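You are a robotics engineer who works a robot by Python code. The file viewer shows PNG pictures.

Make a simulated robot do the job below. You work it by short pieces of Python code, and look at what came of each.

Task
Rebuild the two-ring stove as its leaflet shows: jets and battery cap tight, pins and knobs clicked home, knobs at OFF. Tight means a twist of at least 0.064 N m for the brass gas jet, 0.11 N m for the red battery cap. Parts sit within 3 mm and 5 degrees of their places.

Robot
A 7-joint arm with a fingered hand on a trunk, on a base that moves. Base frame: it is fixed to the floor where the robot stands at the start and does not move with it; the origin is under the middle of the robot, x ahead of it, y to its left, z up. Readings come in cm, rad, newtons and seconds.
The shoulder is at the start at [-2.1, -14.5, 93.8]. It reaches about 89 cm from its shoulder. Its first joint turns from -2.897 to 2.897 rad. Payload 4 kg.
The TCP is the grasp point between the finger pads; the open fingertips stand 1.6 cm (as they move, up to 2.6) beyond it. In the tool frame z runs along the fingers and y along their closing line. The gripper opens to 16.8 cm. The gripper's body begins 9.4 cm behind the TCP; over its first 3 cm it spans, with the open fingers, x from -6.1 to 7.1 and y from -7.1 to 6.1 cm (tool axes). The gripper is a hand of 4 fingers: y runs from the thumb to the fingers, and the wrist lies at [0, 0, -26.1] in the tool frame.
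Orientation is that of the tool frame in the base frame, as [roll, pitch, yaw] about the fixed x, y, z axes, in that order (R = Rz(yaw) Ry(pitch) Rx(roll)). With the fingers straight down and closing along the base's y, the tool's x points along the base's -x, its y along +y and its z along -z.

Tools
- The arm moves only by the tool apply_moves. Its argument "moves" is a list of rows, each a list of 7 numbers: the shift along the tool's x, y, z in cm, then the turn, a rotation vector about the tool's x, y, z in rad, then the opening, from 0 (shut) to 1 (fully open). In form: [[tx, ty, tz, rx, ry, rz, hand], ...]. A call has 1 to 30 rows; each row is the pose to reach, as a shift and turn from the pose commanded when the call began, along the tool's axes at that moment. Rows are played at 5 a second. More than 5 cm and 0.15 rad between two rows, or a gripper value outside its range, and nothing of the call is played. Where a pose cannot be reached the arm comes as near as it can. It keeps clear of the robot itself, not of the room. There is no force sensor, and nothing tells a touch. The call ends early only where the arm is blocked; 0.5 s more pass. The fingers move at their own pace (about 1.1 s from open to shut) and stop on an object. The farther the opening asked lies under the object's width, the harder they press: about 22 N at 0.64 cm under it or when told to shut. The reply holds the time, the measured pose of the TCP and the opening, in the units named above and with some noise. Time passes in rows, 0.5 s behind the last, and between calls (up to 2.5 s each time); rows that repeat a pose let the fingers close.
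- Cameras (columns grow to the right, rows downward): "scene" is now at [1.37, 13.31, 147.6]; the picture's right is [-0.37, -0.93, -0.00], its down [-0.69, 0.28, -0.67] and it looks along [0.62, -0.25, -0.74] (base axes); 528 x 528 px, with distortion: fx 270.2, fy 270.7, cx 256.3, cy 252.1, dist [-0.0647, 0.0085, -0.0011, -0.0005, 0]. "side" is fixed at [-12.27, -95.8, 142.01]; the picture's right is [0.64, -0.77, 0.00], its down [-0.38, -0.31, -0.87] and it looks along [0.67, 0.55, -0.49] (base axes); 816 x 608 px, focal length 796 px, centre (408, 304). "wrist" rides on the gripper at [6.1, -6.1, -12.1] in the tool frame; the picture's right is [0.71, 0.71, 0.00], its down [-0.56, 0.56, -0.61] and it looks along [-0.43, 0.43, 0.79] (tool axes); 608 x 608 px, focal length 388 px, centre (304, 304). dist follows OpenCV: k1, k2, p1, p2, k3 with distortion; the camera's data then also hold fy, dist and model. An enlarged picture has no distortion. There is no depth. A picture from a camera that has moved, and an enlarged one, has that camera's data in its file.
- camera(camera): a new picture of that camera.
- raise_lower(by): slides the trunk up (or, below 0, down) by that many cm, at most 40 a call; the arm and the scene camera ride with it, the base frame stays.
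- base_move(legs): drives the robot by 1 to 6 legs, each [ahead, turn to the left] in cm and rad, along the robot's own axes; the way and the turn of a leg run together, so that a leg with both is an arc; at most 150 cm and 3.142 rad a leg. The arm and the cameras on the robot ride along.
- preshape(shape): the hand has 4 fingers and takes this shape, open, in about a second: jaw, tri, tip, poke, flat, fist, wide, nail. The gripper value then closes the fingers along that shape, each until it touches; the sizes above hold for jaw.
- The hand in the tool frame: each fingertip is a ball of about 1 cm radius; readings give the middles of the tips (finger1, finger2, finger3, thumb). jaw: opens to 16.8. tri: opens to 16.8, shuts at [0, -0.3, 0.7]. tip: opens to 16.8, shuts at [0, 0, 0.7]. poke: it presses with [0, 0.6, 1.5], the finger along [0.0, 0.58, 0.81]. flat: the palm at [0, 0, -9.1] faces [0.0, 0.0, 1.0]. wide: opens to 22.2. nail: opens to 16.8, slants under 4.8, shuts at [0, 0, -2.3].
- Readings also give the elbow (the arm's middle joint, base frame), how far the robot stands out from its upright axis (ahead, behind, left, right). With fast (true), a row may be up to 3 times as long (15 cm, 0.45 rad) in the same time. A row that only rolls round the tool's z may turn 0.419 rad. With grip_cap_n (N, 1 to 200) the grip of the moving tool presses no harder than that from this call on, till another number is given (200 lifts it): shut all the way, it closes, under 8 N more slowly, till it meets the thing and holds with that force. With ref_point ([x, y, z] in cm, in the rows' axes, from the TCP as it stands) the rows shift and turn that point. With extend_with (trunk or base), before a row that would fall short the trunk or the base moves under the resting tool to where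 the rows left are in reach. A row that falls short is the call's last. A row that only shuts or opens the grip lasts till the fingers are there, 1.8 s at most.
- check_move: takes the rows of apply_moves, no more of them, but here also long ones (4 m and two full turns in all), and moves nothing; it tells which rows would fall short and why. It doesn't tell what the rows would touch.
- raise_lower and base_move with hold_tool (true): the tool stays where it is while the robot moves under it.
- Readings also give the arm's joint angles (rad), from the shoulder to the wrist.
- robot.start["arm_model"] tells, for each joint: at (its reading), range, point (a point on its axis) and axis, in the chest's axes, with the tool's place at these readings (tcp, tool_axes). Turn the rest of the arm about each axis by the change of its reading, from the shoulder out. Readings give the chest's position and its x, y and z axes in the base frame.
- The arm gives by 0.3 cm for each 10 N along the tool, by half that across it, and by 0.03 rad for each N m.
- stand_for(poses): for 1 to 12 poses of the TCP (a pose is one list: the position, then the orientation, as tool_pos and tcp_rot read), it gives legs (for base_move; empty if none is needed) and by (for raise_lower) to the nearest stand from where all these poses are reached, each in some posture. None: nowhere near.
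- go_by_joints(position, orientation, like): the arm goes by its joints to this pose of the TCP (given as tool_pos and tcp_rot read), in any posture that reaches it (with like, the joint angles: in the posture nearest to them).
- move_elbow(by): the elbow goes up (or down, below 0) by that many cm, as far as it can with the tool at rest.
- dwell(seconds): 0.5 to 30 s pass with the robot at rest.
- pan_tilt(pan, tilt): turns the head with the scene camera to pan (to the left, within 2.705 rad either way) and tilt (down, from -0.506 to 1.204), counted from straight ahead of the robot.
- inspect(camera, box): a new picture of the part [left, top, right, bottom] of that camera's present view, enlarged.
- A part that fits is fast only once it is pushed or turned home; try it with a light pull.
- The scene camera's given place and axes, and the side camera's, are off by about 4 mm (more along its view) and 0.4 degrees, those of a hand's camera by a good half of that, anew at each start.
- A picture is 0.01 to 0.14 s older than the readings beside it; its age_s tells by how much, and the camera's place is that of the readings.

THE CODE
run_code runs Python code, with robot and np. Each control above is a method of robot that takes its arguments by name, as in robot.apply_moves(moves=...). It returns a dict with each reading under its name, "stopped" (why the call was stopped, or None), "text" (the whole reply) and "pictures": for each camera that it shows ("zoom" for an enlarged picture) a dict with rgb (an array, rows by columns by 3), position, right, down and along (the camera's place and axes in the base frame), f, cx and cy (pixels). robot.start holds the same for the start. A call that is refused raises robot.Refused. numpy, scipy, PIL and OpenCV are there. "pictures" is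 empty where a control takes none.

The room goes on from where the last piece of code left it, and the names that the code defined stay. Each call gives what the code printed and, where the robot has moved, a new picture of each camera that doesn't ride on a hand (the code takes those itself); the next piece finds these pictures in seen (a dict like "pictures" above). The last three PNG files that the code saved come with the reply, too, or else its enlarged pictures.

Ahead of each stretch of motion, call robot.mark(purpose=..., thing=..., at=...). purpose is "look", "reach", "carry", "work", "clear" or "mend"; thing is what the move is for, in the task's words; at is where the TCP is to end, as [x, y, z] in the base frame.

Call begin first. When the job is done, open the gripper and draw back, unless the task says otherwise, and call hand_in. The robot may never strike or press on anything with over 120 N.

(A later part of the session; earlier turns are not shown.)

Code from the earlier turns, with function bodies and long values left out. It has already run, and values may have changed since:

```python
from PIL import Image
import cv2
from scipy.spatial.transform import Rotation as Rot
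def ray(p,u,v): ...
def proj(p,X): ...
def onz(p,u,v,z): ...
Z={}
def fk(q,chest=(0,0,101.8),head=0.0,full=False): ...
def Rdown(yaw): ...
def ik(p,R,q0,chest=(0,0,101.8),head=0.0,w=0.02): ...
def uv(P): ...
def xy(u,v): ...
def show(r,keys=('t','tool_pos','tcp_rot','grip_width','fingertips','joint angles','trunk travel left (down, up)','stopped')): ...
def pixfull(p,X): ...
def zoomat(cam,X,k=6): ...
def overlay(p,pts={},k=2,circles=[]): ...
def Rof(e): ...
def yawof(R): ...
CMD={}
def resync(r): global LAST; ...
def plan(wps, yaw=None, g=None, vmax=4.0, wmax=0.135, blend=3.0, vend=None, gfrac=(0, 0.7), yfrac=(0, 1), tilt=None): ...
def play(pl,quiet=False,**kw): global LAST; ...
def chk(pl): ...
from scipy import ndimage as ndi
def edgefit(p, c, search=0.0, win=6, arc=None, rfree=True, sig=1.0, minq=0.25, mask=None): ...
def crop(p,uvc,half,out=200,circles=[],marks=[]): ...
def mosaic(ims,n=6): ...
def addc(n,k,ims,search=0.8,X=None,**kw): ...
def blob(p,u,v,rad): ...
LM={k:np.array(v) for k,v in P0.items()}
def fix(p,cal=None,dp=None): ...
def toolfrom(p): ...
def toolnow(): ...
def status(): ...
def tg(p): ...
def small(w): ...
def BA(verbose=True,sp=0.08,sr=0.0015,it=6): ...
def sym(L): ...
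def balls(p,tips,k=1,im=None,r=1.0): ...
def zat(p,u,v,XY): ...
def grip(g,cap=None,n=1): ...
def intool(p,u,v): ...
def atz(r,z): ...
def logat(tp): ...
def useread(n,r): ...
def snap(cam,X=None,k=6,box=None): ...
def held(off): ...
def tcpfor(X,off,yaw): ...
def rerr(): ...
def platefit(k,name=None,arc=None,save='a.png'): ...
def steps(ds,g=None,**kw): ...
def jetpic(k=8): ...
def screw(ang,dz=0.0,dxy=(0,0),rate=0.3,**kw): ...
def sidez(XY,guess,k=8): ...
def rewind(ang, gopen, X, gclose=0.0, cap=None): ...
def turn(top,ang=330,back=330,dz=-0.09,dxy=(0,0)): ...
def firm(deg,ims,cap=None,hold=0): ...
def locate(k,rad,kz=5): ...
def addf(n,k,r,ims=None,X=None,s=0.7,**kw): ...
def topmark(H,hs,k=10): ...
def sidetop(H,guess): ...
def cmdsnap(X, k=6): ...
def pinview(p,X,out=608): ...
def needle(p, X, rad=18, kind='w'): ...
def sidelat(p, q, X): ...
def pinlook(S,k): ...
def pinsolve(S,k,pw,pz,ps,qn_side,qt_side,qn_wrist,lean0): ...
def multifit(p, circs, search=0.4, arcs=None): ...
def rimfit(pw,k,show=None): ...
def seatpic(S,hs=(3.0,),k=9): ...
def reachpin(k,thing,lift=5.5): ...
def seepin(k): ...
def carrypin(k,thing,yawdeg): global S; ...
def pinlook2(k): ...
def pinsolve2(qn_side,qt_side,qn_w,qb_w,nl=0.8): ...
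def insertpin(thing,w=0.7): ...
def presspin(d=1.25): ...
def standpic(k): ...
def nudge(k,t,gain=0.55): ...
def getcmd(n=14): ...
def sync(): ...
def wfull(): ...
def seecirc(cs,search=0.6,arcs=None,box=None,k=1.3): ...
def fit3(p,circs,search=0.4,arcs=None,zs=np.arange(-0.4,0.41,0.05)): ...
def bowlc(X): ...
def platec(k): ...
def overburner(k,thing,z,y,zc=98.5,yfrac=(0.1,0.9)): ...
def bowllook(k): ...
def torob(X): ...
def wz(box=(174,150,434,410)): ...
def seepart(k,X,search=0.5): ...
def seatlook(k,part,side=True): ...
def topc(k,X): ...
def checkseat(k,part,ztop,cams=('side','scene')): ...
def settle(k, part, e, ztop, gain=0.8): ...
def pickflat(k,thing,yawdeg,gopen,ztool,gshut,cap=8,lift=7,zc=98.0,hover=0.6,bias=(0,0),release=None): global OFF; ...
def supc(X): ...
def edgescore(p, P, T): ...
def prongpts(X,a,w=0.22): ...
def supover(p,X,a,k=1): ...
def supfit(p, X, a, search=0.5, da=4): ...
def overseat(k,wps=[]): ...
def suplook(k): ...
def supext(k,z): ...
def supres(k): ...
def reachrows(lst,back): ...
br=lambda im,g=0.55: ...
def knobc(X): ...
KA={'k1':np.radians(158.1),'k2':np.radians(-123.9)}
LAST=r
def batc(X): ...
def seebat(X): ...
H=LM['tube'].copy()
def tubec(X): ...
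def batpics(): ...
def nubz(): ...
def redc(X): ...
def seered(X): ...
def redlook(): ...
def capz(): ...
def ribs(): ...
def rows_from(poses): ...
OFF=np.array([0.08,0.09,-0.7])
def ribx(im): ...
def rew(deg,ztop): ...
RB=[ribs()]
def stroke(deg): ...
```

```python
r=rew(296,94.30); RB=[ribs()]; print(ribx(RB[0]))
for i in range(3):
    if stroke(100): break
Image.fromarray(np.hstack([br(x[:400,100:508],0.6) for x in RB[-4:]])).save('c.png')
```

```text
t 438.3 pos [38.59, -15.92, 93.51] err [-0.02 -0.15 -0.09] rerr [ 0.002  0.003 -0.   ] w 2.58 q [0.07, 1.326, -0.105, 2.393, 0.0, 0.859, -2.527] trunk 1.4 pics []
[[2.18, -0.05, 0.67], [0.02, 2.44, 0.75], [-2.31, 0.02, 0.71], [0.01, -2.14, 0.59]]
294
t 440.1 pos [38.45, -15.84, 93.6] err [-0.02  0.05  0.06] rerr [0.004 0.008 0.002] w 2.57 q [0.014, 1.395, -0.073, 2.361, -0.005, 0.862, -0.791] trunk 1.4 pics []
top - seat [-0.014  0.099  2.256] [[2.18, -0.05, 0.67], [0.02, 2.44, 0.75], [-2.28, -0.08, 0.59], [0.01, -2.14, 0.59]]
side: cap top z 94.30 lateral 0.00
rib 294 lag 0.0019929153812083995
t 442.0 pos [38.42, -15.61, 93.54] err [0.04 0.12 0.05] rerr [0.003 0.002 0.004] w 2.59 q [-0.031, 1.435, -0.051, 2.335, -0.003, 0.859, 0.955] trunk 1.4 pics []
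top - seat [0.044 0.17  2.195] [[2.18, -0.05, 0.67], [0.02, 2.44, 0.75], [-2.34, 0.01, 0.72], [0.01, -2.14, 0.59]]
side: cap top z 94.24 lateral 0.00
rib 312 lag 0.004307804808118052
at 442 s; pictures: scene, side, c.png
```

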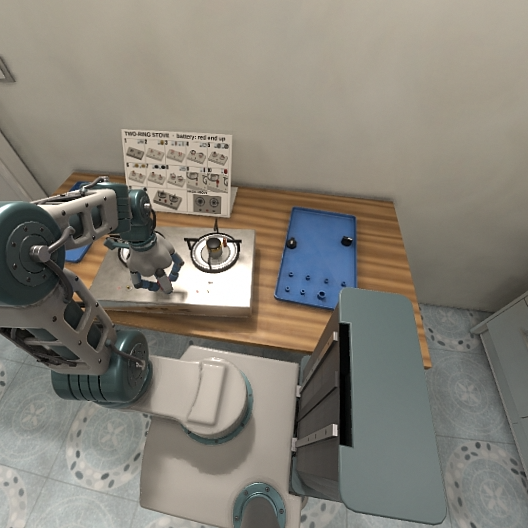

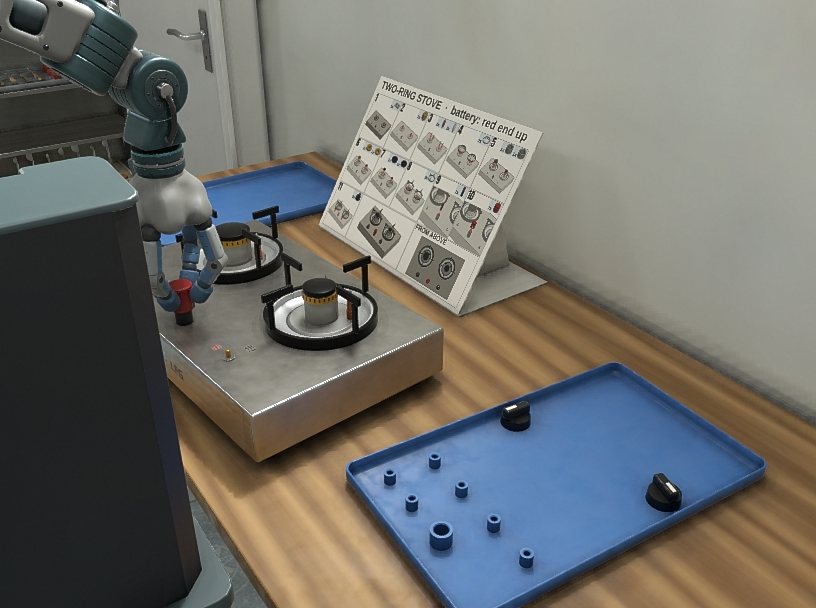

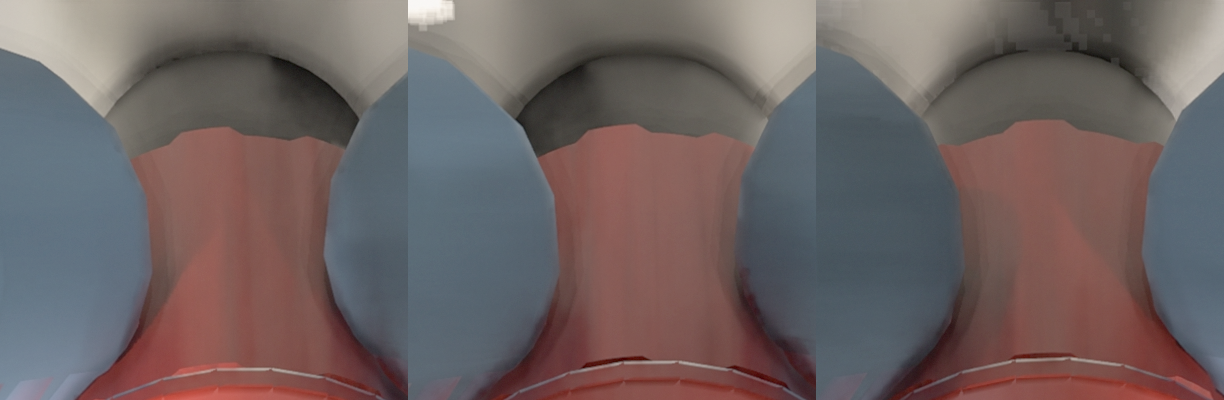

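```python
def capside(): return br(snap('side',H+[0,0,0.3],14)['rgb'],0.6)[:,150:666]
def lagnow(r): return Rot.from_matrix(Rof(r['tcp_rot'])@CMD['R'].T).as_rotvec()[2]
S=[capside()]; RB=[ribs()]; q7=[LAST['joint angles'][6]]
r=firm(25,[],cap=16,hold=1); S.append(capside()); RB.append(ribs()); print('lag',lagnow(r),ribx(RB[0]),ribx(RB[1])); im=capz()
Image.fromarray(np.hstack(S)).save('b.png'); Image.fromarray(np.hstack([br(x[:400,100:508],0.6) for x in RB])).save('c.png')
```

```text
t 443.4 pos [38.56, -15.53, 93.52] err [0.15 0.16 0.03] rerr [ 0.003 -0.002  0.017] w 2.58 q [-0.04, 1.442, -0.047, 2.33, -0.003, 0.857, 1.379] trunk 1.4 pics []
[[2.12, -0.02, 0.69], [0.02, 2.44, 0.75], [-2.34, 0.01, 0.72], [0.01, -2.14, 0.59]]
lag 0.016642700225886868 312 356
side: cap top z 94.26 lateral 0.00
at 443 s; pictures: scene, side, b.png, c.png
```

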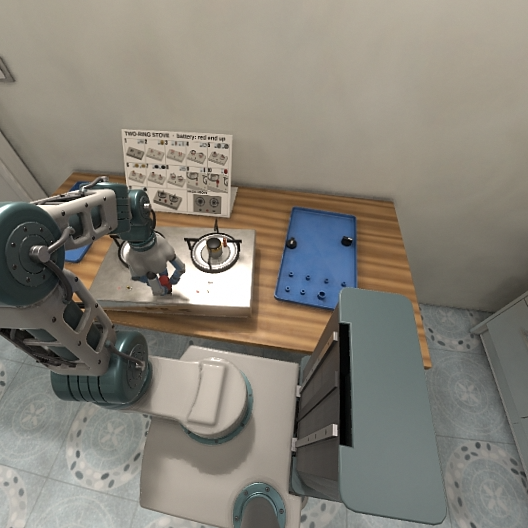

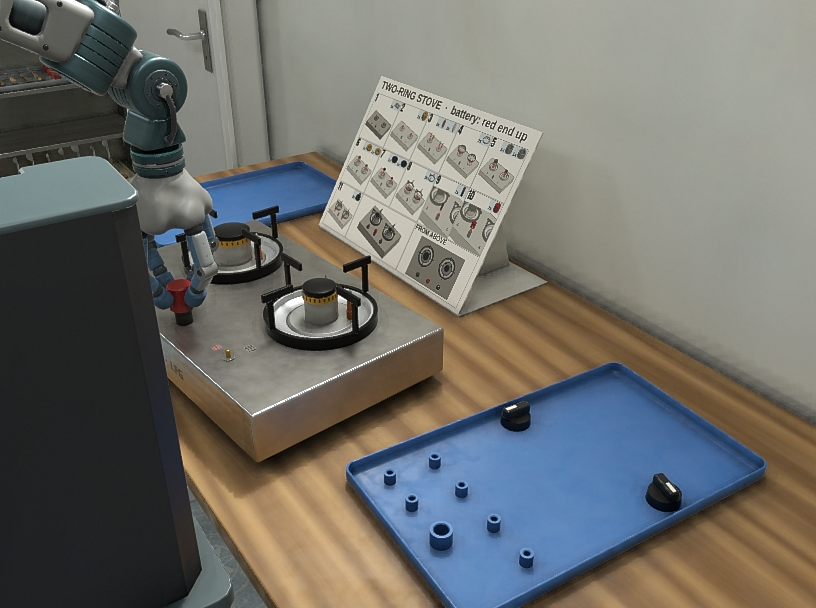

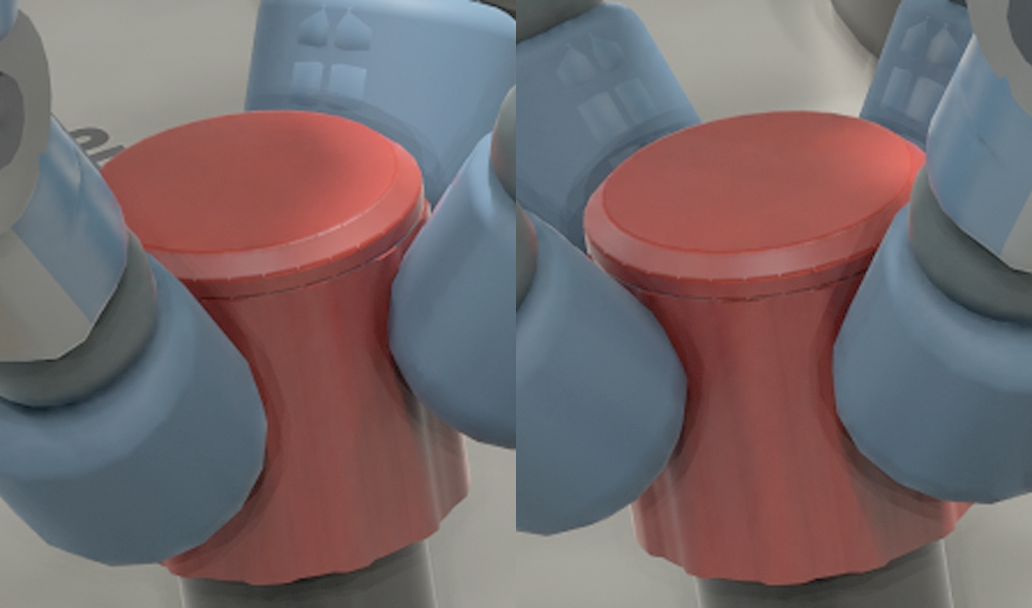

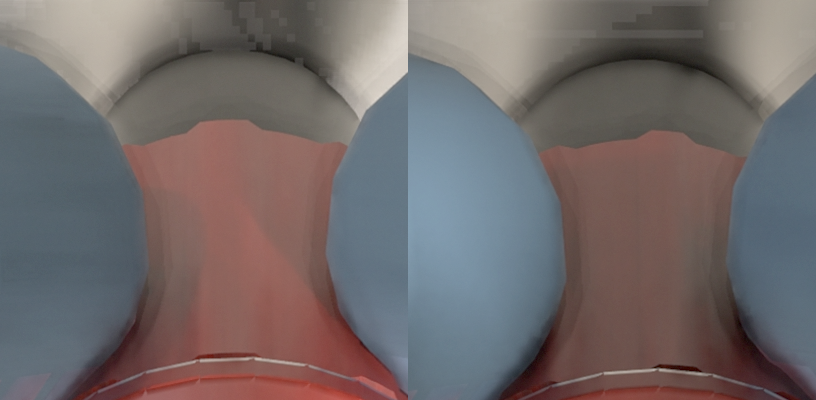

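```python
robot.mark(purpose='clear',thing='red battery cap',at=list(np.round(CMD['p'],1)))
r=grip(0.27)
for k in('k1','k2'): Z['sc5_'+k]=snap('scene',LM[k]-[0,0,1],10)
def knobpts(X,a):
    u=np.array([np.cos(a),np.sin(a),0]); n=np.array([-u[1],u[0],0]); P=[];T=[]
    for s in np.linspace(0.2,1.45,10):
        for sg in(-1,1): P.append(X+s*u+sg*0.195*n); T.append(u)
    for s in(0.11,1.54):
        for w in np.linspace(-0.15,0.15,4): P.append(X+s*u+w*n); T.append(n)
    m=len(P)
    for th in np.linspace(0,2*np.pi,60,endpoint=False):
        if abs(np.sin(th))>0.45: P.append(X+[0,0,-1.32]+1.8*(np.cos(th)*u+np.sin(th)*n)); T.append(-np.sin(th)*u+np.cos(th)*n)
    return np.array(P),np.array(T),m
def knobover(p,X,a,k=1,extra=[]):
    im=overlay(fix(p),{},k,extra); P,_,m=knobpts(X,a)
    u=np.array([np.cos(a),np.sin(a),0]); n=np.array([-u[1],u[0],0]); box=[X+[0,0,-0.2]+s*u+w*n for s in np.linspace(-1.7,1.7,12) for w in(-0.6,0.6)]
    for q in proj(fix(p),np.vstack([P,box]))*k-0.5: cv2.circle(im,(int(round(q[0])),int(round(q[1]))),1,(0,255,0),-1)
    return br(im,0.6)
Image.fromarray(np.vstack([np.hstack([knobover(Z['sd4_'+k],LM[k],KA[k],1,[[*LM[k][:2],80.64,1.9]]) for k in('k1','k2')]),np.hstack([cv2.resize(knobover(Z['sc5_'+k],LM[k],KA[k]),(816,816)) for k in('k1','k2')])])).save('a.png')
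for k,pts in(('k1',[(0,352),(816,42)]),('k2',[(596,607),(815,493)])):
    A,B_=[onz(fix(Z['sd4_'+k]),*q,81.8) for q in pts]; d=(B_-A)/np.linalg.norm(B_-A); print(k,'rim dir',np.degrees(np.arctan2(d[1],d[0])),'dist',np.cross(d,LM[k]-A)[2])
```

```text
t 444.6 pos [38.41, -15.8, 93.61] err [ 0.   -0.11  0.12] rerr [ 0.003  0.002 -0.   ] w 4.64 q [-0.038, 1.445, -0.049, 2.334, -0.002, 0.859, 1.391] trunk 1.4 pics []
tips [[3.32, -0.02, 0.75], [0.04, 3.2, 0.68], [-3.2, -0.05, 0.75], [0.04, -3.25, 0.55]]
k1 rim dir -19.676971795925343 dist -2.5951230263663025
k2 rim dir -19.55977608069652 dist 2.913480662396998
at 445 s; pictures: scene, side, a.png
```

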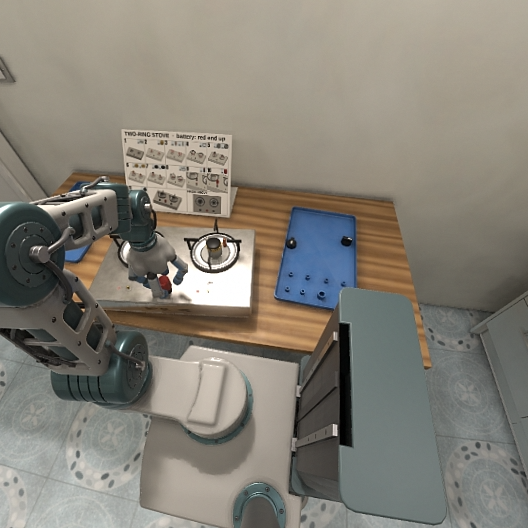

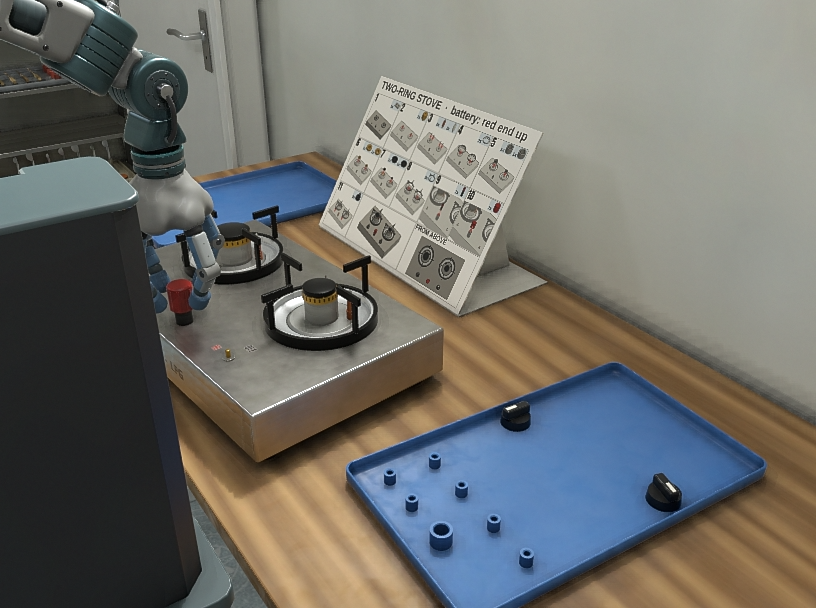

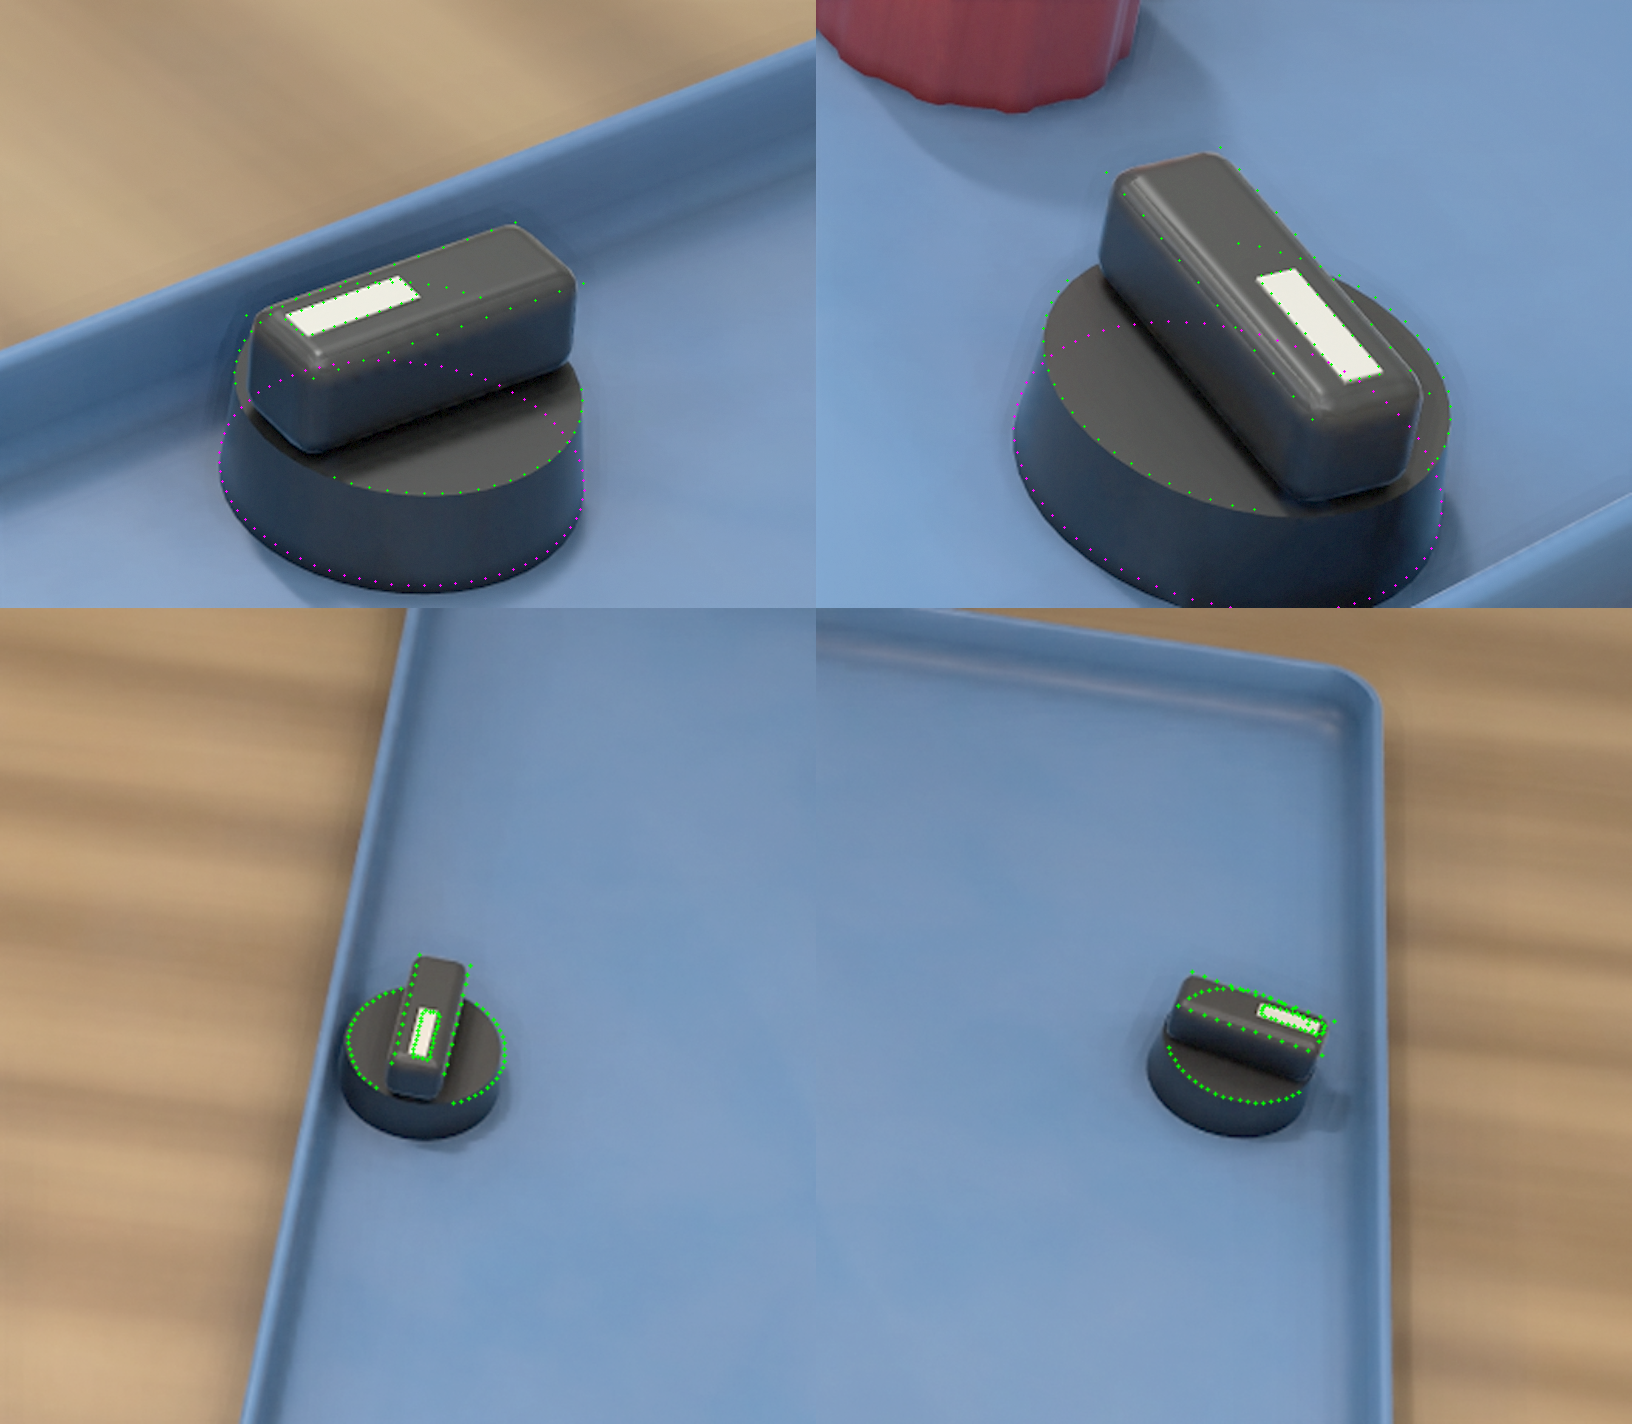

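```python
def knobfit(p,X,a,search=0.45,da=6,zs=np.arange(-0.2,0.21,0.05)):
    X=np.array(X,float); pf=fix(p)
    for rng,st,z_,aa in((search,0.03,[0],np.radians(np.arange(-da,da+0.1,2))),(0.04,0.02,zs,np.radians(np.arange(-2,2.1,0.5)))):
        g=np.arange(-rng,rng+1e-9,st); v=X-pf['position']; v=v/v[2]; D=np.array([np.array([x,y,0])+v*z for x in g for y in g for z in z_]); best=(-1,)
        for d in aa:
            P,T,m=knobpts(X,a+d); s=edgescore(p,P[None]+D[:,None],T[None])
            if s.max()>best[0]: best=(s.max(),D[s.argmax()],d)
        X=X+best[1]; a=a+best[2]
    return X,a
def seeknob(X,a,search=0.45,da=6):
    p=wz((194,160,414,380)); X2,a2=knobfit(p,X,a,search,da); t=p['tR'].T@(X2-CMD['p']); print('knob in tool',t,'off',X2-X,'az',np.degrees(a2).round(1),'rel',np.degrees(a2-yawof(p['tR'])).round(1)); return t,a2-yawof(p['tR']),knobover(p,X2,a2)
print(np.degrees(CMD['yaw']))
k='k2'; X=LM[k]; y=KA[k]+np.pi/2; T=X+[0,0,0.31]
pl=plan([CMD['p']+[0,0,7],[48,-44,99.5],[T[0]-0.7,T[1]+1,90.5],T+[0,0,0.9]],yaw=y,g=0.245,blend=4,yfrac=(0.12,0.85),vmax=4.0)
print(robot.check_move(moves=rows_from(pl[0]))['text'][:160],len(pl[0]))
robot.mark(purpose='reach',thing='knob',at=list(np.round(T,1)))
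r=play(pl); t,ar,im=seeknob(X-[0,0,rerr()[2]],KA[k]); Image.fromarray(np.hstack([im,br(snap('side',X-[0,0,0.5],9)['rgb'],0.6)])).save('a.png')
```

```text
3.0000000000000266
every row is in reach
fingertips at the last pose, as now bent (base frame): [[58.9, -77.7, 83.5], [54.3, -78.5, 83.5], [53.5, -74.0, 83.5], [58.0, -73.1, 83.6] 21
t 449.3 pos [56.26, -75.71, 84.14] err [ 0.06  0.06 -0.14] rerr [ 0.001  0.006 -0.   ] w 4.15 q [1.525, 0.681, 1.166, 0.738, 0.014, 1.241, 1.22] trunk 1.4 pics []
knob in tool [-0.094  0.172  1.071] off [-0.18 -0.09  0.  ] az -124.4 rel -90.5
at 449 s; pictures: scene, side, a.png
```

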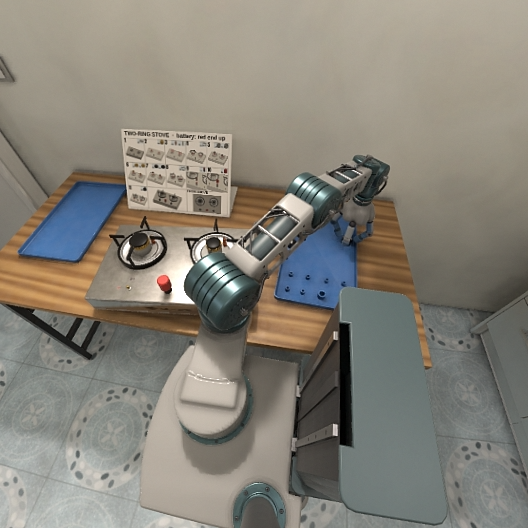

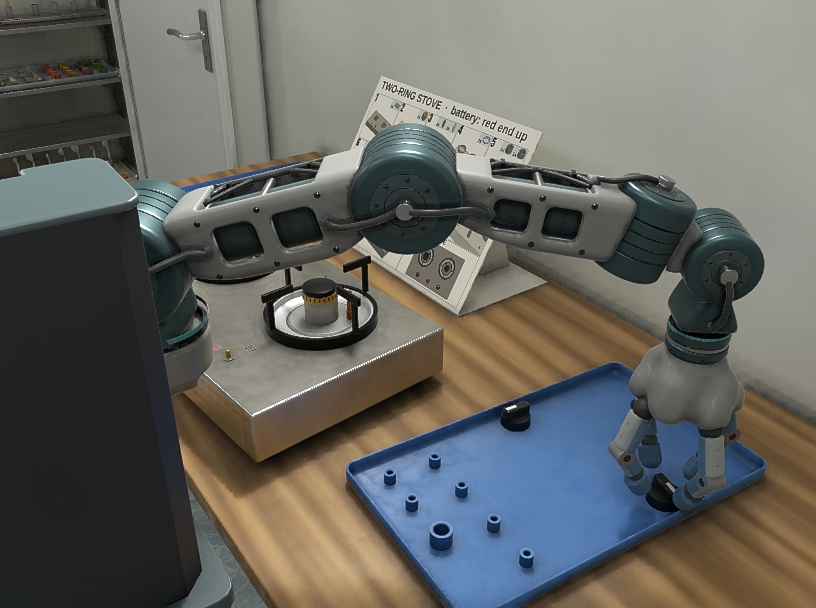

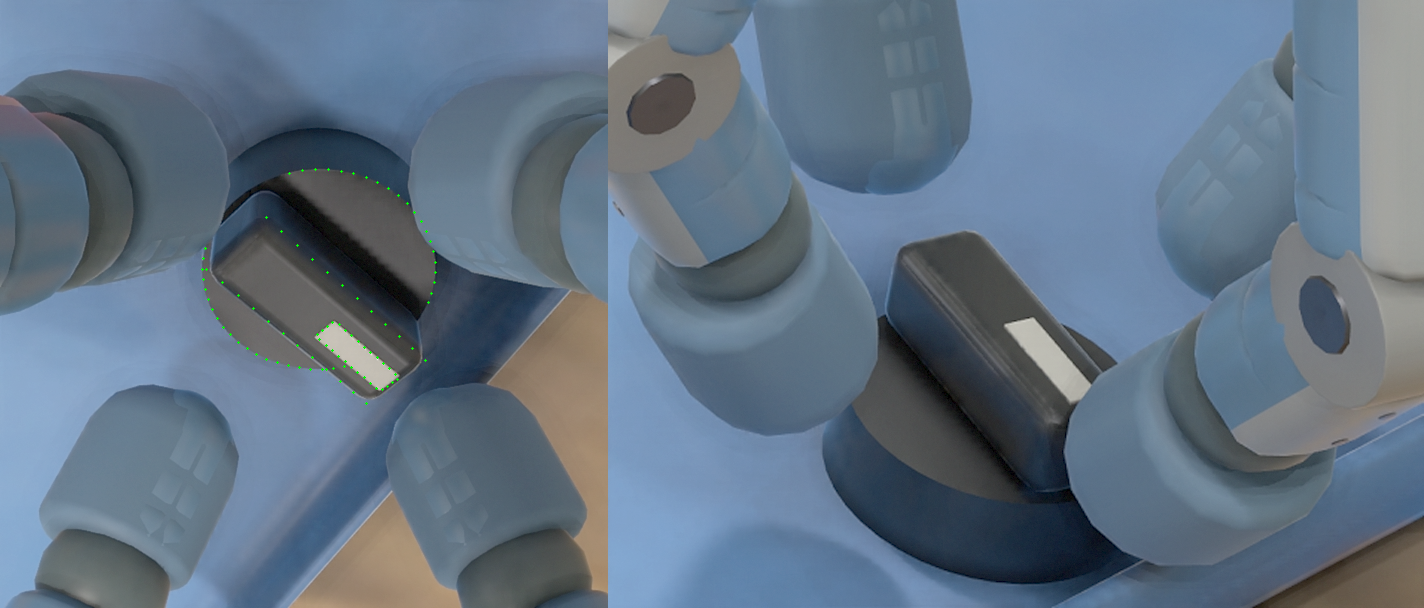

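```python
d=CMD['R']@(t-[0.03,0.07,0.30]); r=steps([[d[0],d[1],d[2]*0.5],d]); t,ar,im=seeknob(X-[0,0,rerr()[2]],KA[k])
if np.linalg.norm(t[:2]-[0.03,0.07])<0.2 and 0.18<t[2]<0.42:
    r=grip(0.0,12); OFF,AOFF,im2=seeknob(X-[0,0,rerr()[2]],KA[k]); im=np.hstack([im,im2])
Image.fromarray(im).save('a.png'); Image.fromarray(knobover(snap('side',X-[0,0,0.5],9),X,KA[k],1,[[*X[:2],80.56,1.9]])).save('b.png')
```

```text
t 449.9 pos [56.03, -75.81, 83.73] err [-0.01 -0.02  0.22] rerr [-0.004  0.004 -0.001] w 4.15 q [1.522, 0.689, 1.169, 0.745, 0.016, 1.229, 1.213] trunk 1.4 pics []
knob in tool [ 0.058 -0.134  0.659] off [-0.04  0.06  0.  ] az -124.9 rel -90.9
at 450 s; pictures: scene, side, a.png, b.png
```

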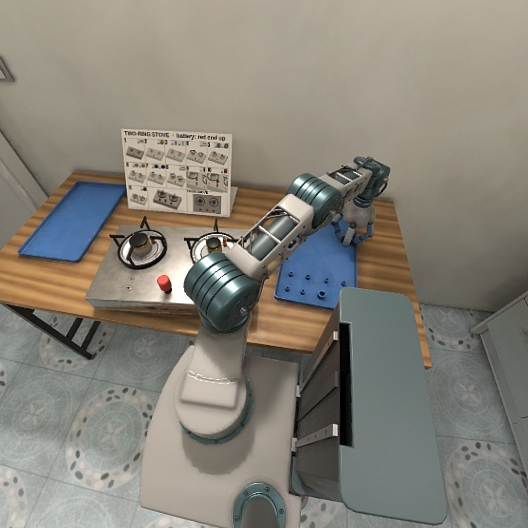

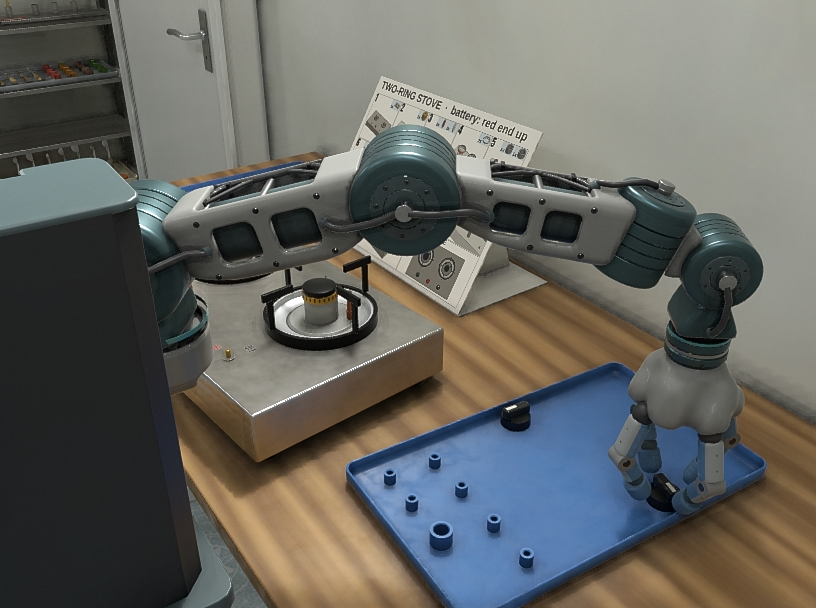

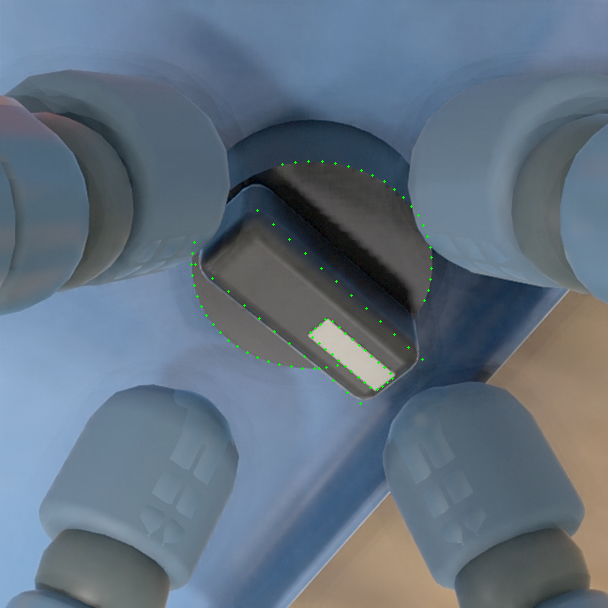

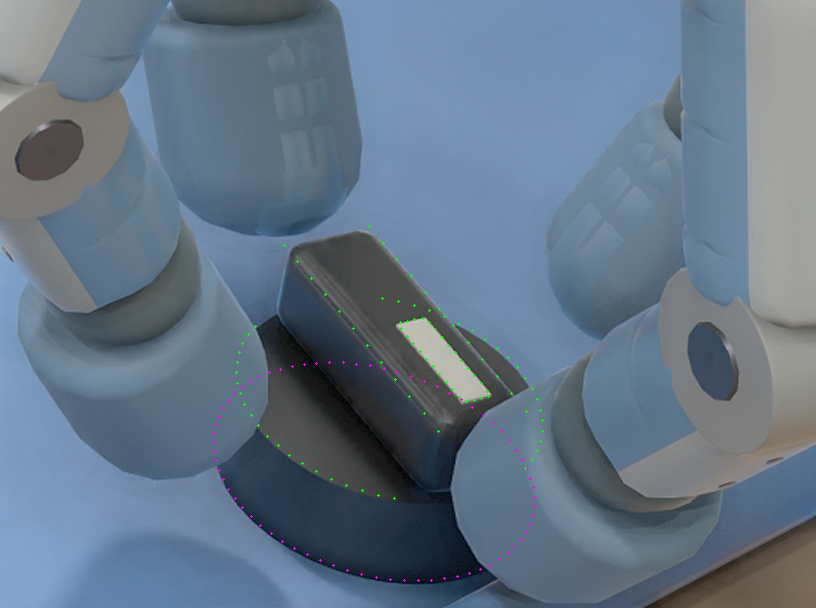

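```python
print(LAST['fingertips'])
pw=snap('wrist',box=[194,160,414,380]); pw['position']=pw['position']  # pose from readings
pwc=wz((194,160,414,380)); X2,a2=knobfit(pwc,LM['k2']-[0,0,rerr()[2]],KA['k2']); pwc['position']=pwc['position']+(LM['k2']-X2)
def rimplane(p,q1,q2,K):
    pf=fix(p); o,d1=ray(pf,*q1); _,d2=ray(pf,*q2); n=np.cross(d1,d2); n/=np.linalg.norm(n); n*=np.sign(n[2]) if abs(n[2])>0.05 else 1
    return n,n@(o-K*[1,1,0])
m=np.array([np.cos(np.radians(-109.6)),np.sin(np.radians(-109.6)),0])
def edgeat(im,row,x0,x1):
    a=ndi.gaussian_filter1d((im[row-2:row+3,x0:x1,2].astype(float)-im[row-2:row+3,x0:x1,0]).mean(0),1); return x0+np.abs(np.diff(a)).argmax()+1,row+0.5
w1,w2=edgeat(pwc['rgb'],330,500,560),edgeat(pwc['rgb'],590,280,330); s1,s2=edgeat(Z['sc5_k2']['rgb'],120,350,400),edgeat(Z['sc5_k2']['rgb'],500,355,400); print(w1,w2,s1,s2)
A=[];b=[]
for p,q1,q2 in((pwc,w1,w2),(Z['sc5_k2'],s1,s2),(Z['sd4_k2'],(596,607),(815,493))):
    n,c=rimplane(p,q1,q2,LM['k2']); print(n,c,n@m); A.append([n@m,n[2],1]); b.append(c)
print('dist, z centre, bead radius',np.linalg.solve(A,b))
print('with bead 0.15',np.linalg.lstsq(np.array(A)[:,:2],np.array(b)-0.15,rcond=None))
s1,s2=edgeat(Z['sc5_k1']['rgb'],60,220,280),edgeat(Z['sc5_k1']['rgb'],480,140,200); A=[];b=[]
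for p,q1,q2 in((Z['sc5_k1'],s1,s2),(Z['sd4_k1'],(0,352),(816,42))):
    n,c=rimplane(p,q1,q2,LM['k1']); print(n,c); A.append([-n@m,n[2]]); b.append(c-0.15)
print('k1',np.linalg.solve(A,b))
```

```text
[[3.05, 0.01, 0.73], [-0.05, 2.83, 0.6], [-3.08, -0.01, 0.7], [0.05, -3.01, 0.64]]
(np.int64(534), 330.5) (np.int64(303), 590.5) (np.int64(367), 120.5) (np.int64(373), 500.5)
[-0.29  -0.814  0.503] 44.176900614238484 0.8642763890857699
[-0.32  -0.905  0.282] 26.217112679056576 0.959518809665723
[0.281 0.792 0.541] 41.831255492290815 -0.8408088938427057
dist, z centre, bead radius [ 3.23  82.516 -0.122]
with bead 0.15 (array([ 3.176, 81.962]), array([0.007]), np.int32(2), array([1.552, 0.768]))
[0.335 0.941 0.053] 6.7547270857277475
[0.232 0.648 0.726] 61.14086263561981
k1 [ 2.297 81.876]
at 450 s; pictures: 1141_zoom.png, 1142_zoom.png
```

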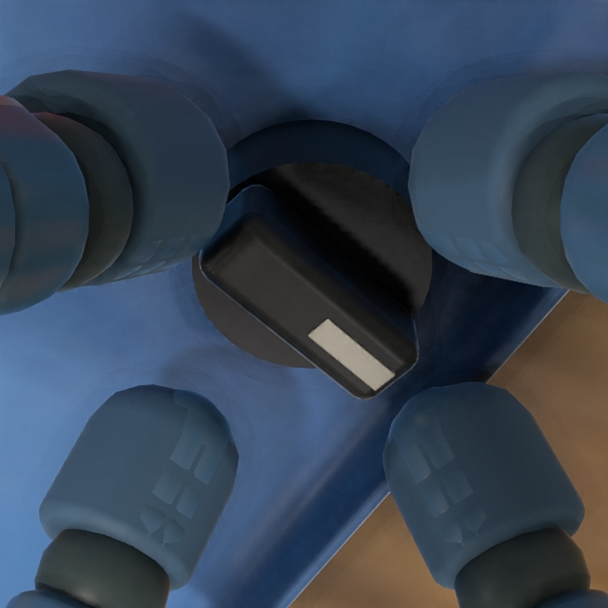

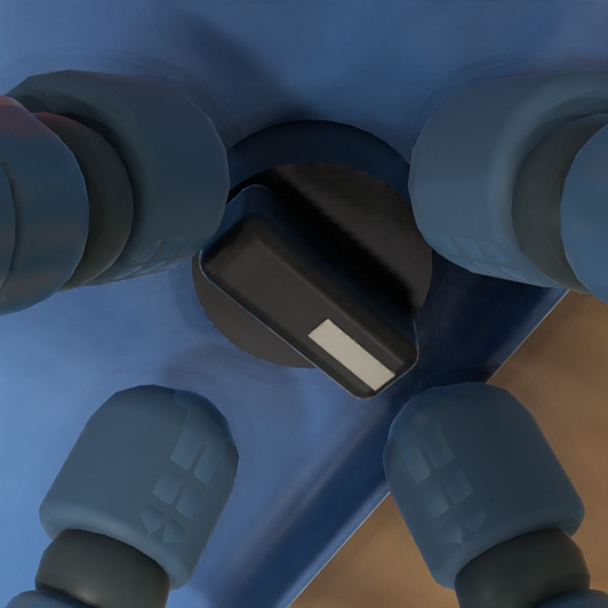

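```python
k='k2'; X=LM[k]; y=KA[k]+np.radians(45-0.6); T=tcpfor(X+[-0.12,-0.03,0],np.array([0.03,0.07,0.3]),y); y0=CMD['yaw']; p0=CMD['p'].copy()
robot.mark(purpose='mend',thing='knob',at=list(np.round(T,1)))
top=np.r_[T[:2],84.15]; poses=[(np.r_[p0[:2],84.15],CMD['R'],0.245)]
for i in range(1,7):
    f=i/6; poses.append((poses[0][0]+(top-poses[0][0])*f,Rdown(y0+(y-y0)*f),0.245+(0.185-0.245)*np.clip((f-0.5)*2,0,1)))
r=play((poses,y)); print(r['fingertips']); t,ar,im=seeknob(X-[0,0,rerr()[2]],KA[k]); Image.fromarray(im).save('a.png')
```

```text
t 451.7 pos [56.03, -75.63, 84.1] err [-0.11  0.13 -0.05] rerr [ 0.005  0.008 -0.001] w 2.89 q [1.503, 0.714, 1.187, 0.698, 0.012, 1.264, 2.011] trunk 1.4 pics []
[[2.29, 0.01, 0.6], [-0.04, 2.35, 0.6], [-2.34, 0.01, 0.54], [-0.03, -2.45, 0.74]]
knob in tool [ 0.084 -0.03   1.029] off [-0.02 -0.06  0.  ] az -124.9 rel -45.3
at 452 s; pictures: scene, side, a.png
```

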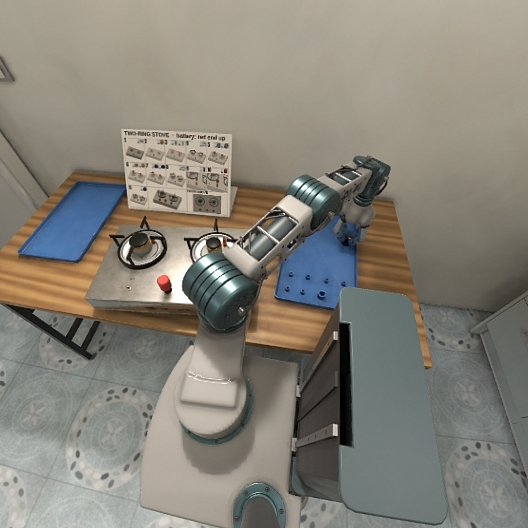

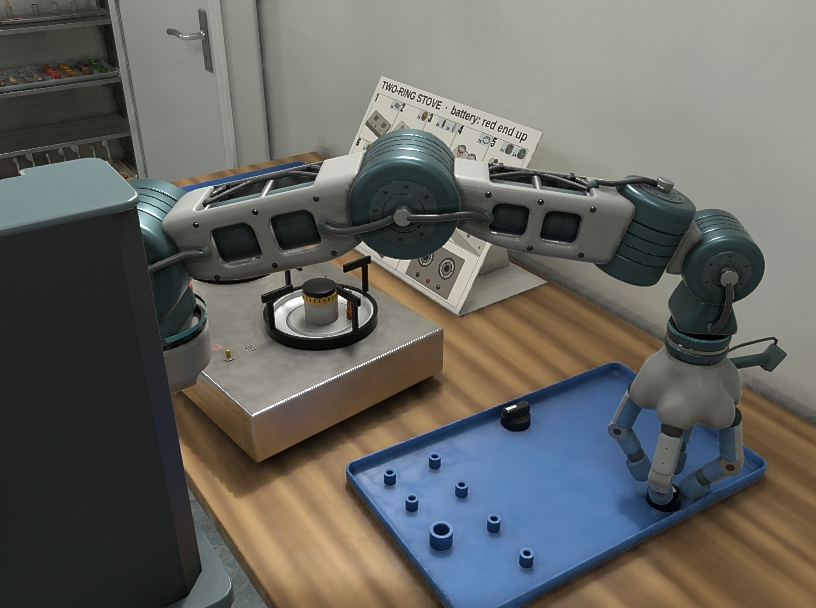

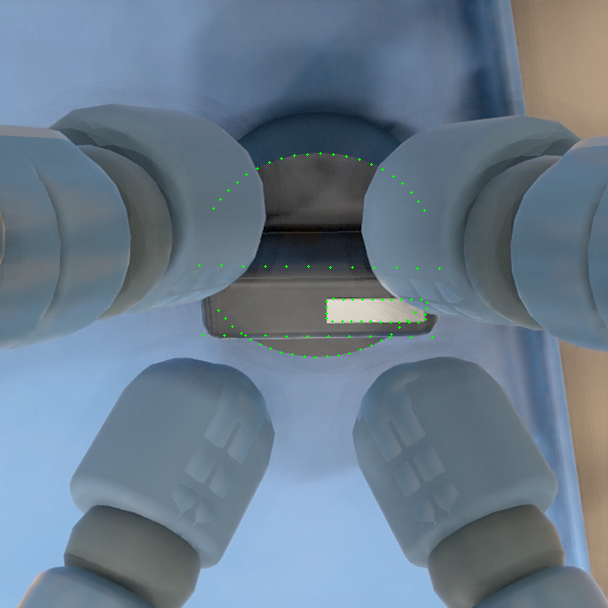

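```python
d=CMD['R']@(t-[0.02,0.03,0.30]); robot.mark(purpose='reach',thing='knob',at=list(np.round(CMD['p']+d,1)))
r=steps([[d[0],d[1],d[2]*0.5],d]); print(r['fingertips']); t,ar,im=seeknob(X-[0,0,rerr()[2]],KA[k])
if np.linalg.norm(t[:2]-[0.02,0.03])<0.2 and 0.15<t[2]<0.45:
    r=grip(0.0,12); OFF,AOFF,im2=seeknob(X-[0,0,rerr()[2]],KA[k]); im=np.hstack([im,im2])
Image.fromarray(im).save('a.png'); Image.fromarray(knobover(snap('side',X-[0,0,0.5],9),X,KA[k],1,[[*X[:2],80.56,1.9]])).save('b.png')
```

```text
t 452.5 pos [56.15, -75.87, 83.24] err [-0.06 -0.06 -0.18] rerr [0.003 0.006 0.001] w 3.09 q [1.515, 0.698, 1.206, 0.689, 0.012, 1.253, 2.009] trunk 1.4 pics []
[[2.55, 0.01, 0.53], [0.01, 2.46, 0.72], [-2.48, -0.08, 0.7], [0.04, -2.54, 0.69]]
knob in tool [-0.156  0.025  0.271] off [-0.041  0.11  -0.1  ] az -124.9 rel -45.4
t 453.4 pos [56.13, -75.86, 83.21] err [-0.08 -0.05 -0.21] rerr [0.003 0.006 0.001] w 2.23 q [1.515, 0.698, 1.206, 0.689, 0.012, 1.253, 2.009] trunk 1.4 pics []
tips [[2.02, 0.02, 0.6], [-0.02, 1.96, 0.53], [-1.88, 0.0, 0.64], [0.04, -1.93, 0.61]]
knob in tool [-0.168  0.093  0.341] off [-0.111  0.109 -0.2  ] az -122.4 rel -42.9
at 453 s; pictures: scene, side, a.png, b.png
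```

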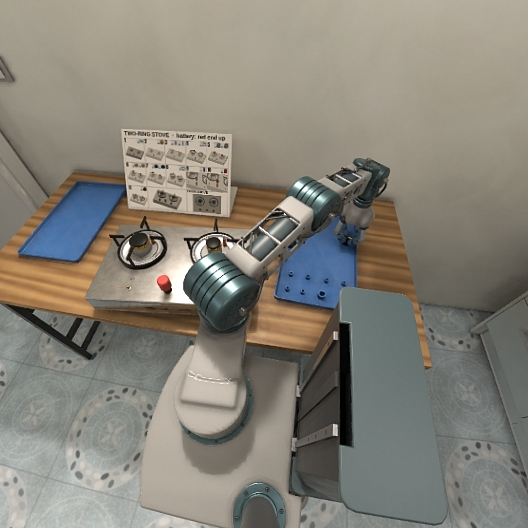

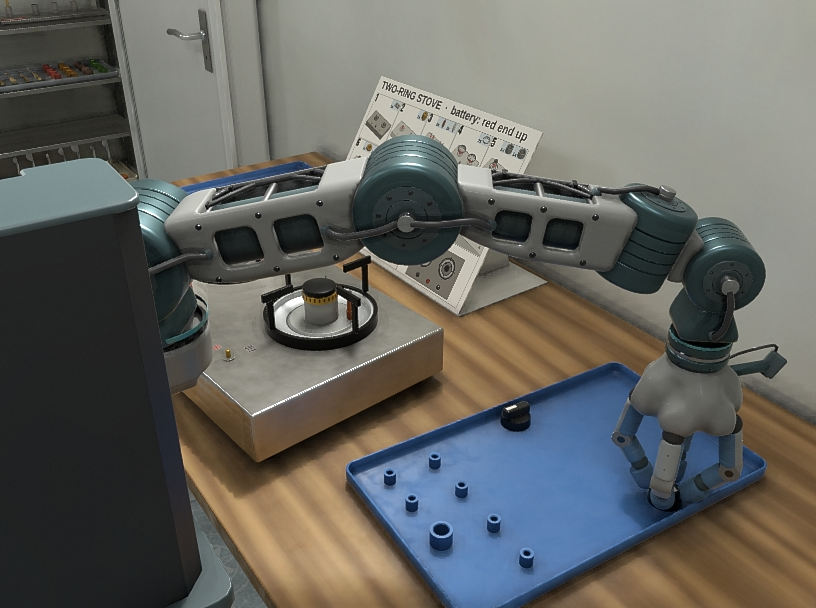

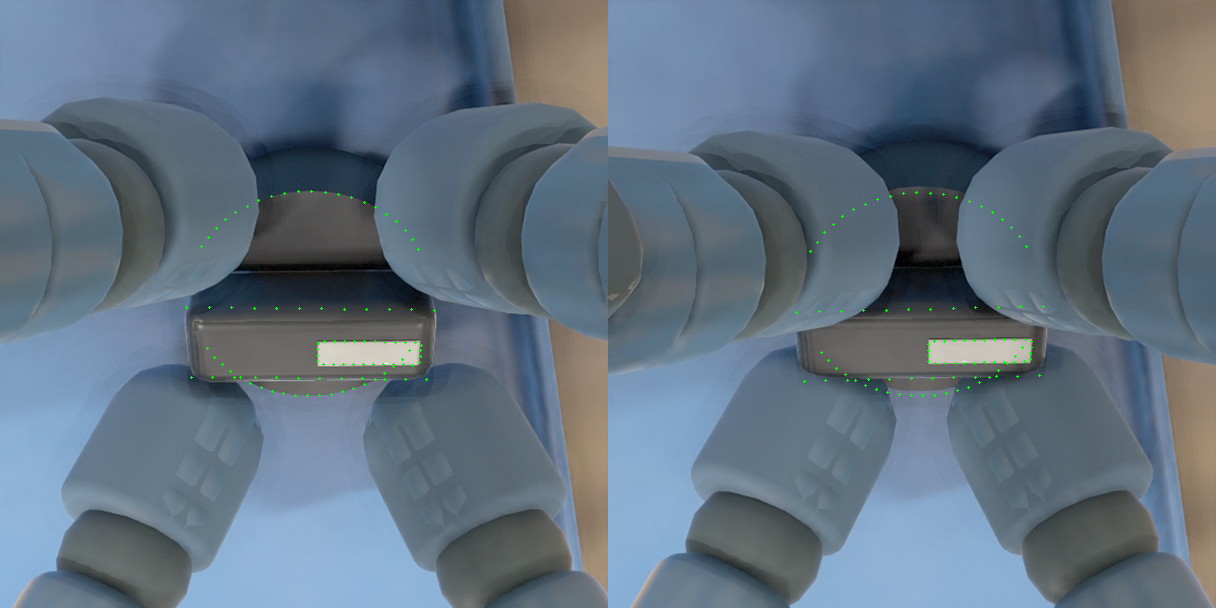

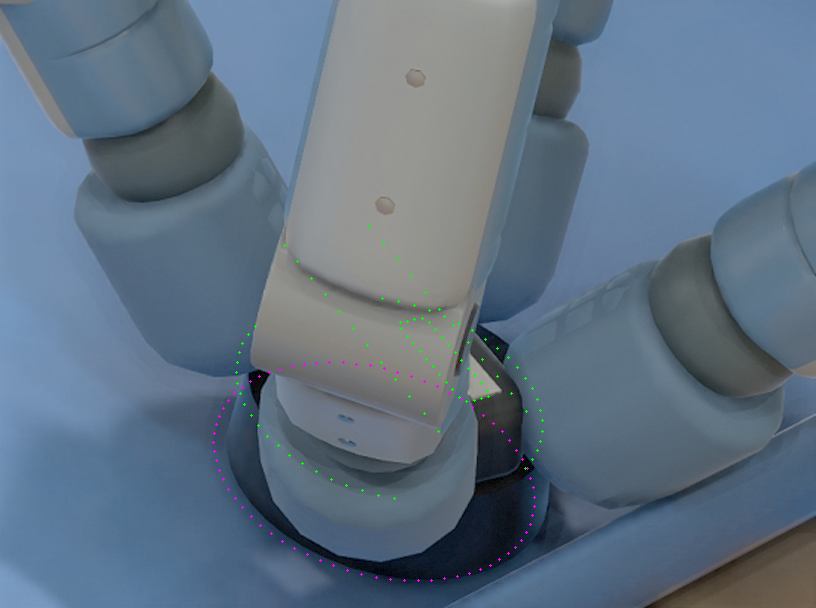

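```python
OFF=np.array([-0.06,-0.03,0.27]); AOFF=np.radians(-44.7); S=LM['Rsp']; y=np.radians(-9.7)-AOFF; T=tcpfor([S[0],S[1],S[2]+0.75+2.52],OFF,y)
pl=plan([CMD['p']+[0,0,7.5],[42,-48,97.5],[T[0],T[1],98.5],T],yaw=y,blend=4,yfrac=(0.15,0.85),vmax=3.6)
print(robot.check_move(moves=rows_from(pl[0]))['text'][:160],len(pl[0])); print(np.round([p[0] for p in pl[0]],1))
```

```text
every row is in reach
fingertips at the last pose, as now bent (base frame): [[38.3, -26.0, 92.8], [37.7, -28.7, 92.8], [35.1, -28.3, 92.8], [35.5, -25.6, 92.8] 24
[[ 56.2 -75.8  84.4]
 [ 56.2 -75.8  86.3]
 [ 56.  -75.4  89.2]
 [ 55.1 -73.6  91.3]
 [ 53.8 -71.1  92. ]
 [ 52.5 -68.6  92.6]
 [ 51.2 -66.   93.2]
 [ 49.9 -63.5  93.8]
 [ 48.6 -60.9  94.4]
 [ 47.3 -58.4  95. ]
 [ 46.  -55.8  95.6]
 [ 44.7 -53.3  96.3]
 [ 43.4 -50.7  96.8]
 [ 42.3 -48.1  97.3]
 [ 41.3 -45.3  97.6]
 [ 40.6 -42.5  97.8]
 [ 39.9 -39.7  97.9]
 [ 39.1 -36.8  98. ]
 [ 38.4 -34.   98.2]
 [ 37.7 -31.2  98.3]
 [ 37.  -28.4  97.9]
 [ 36.6 -27.2  95.8]
 [ 36.6 -27.1  94.2]
 [ 36.6 -27.1  93.3]]
at 453 s; pictures: scene, side
```

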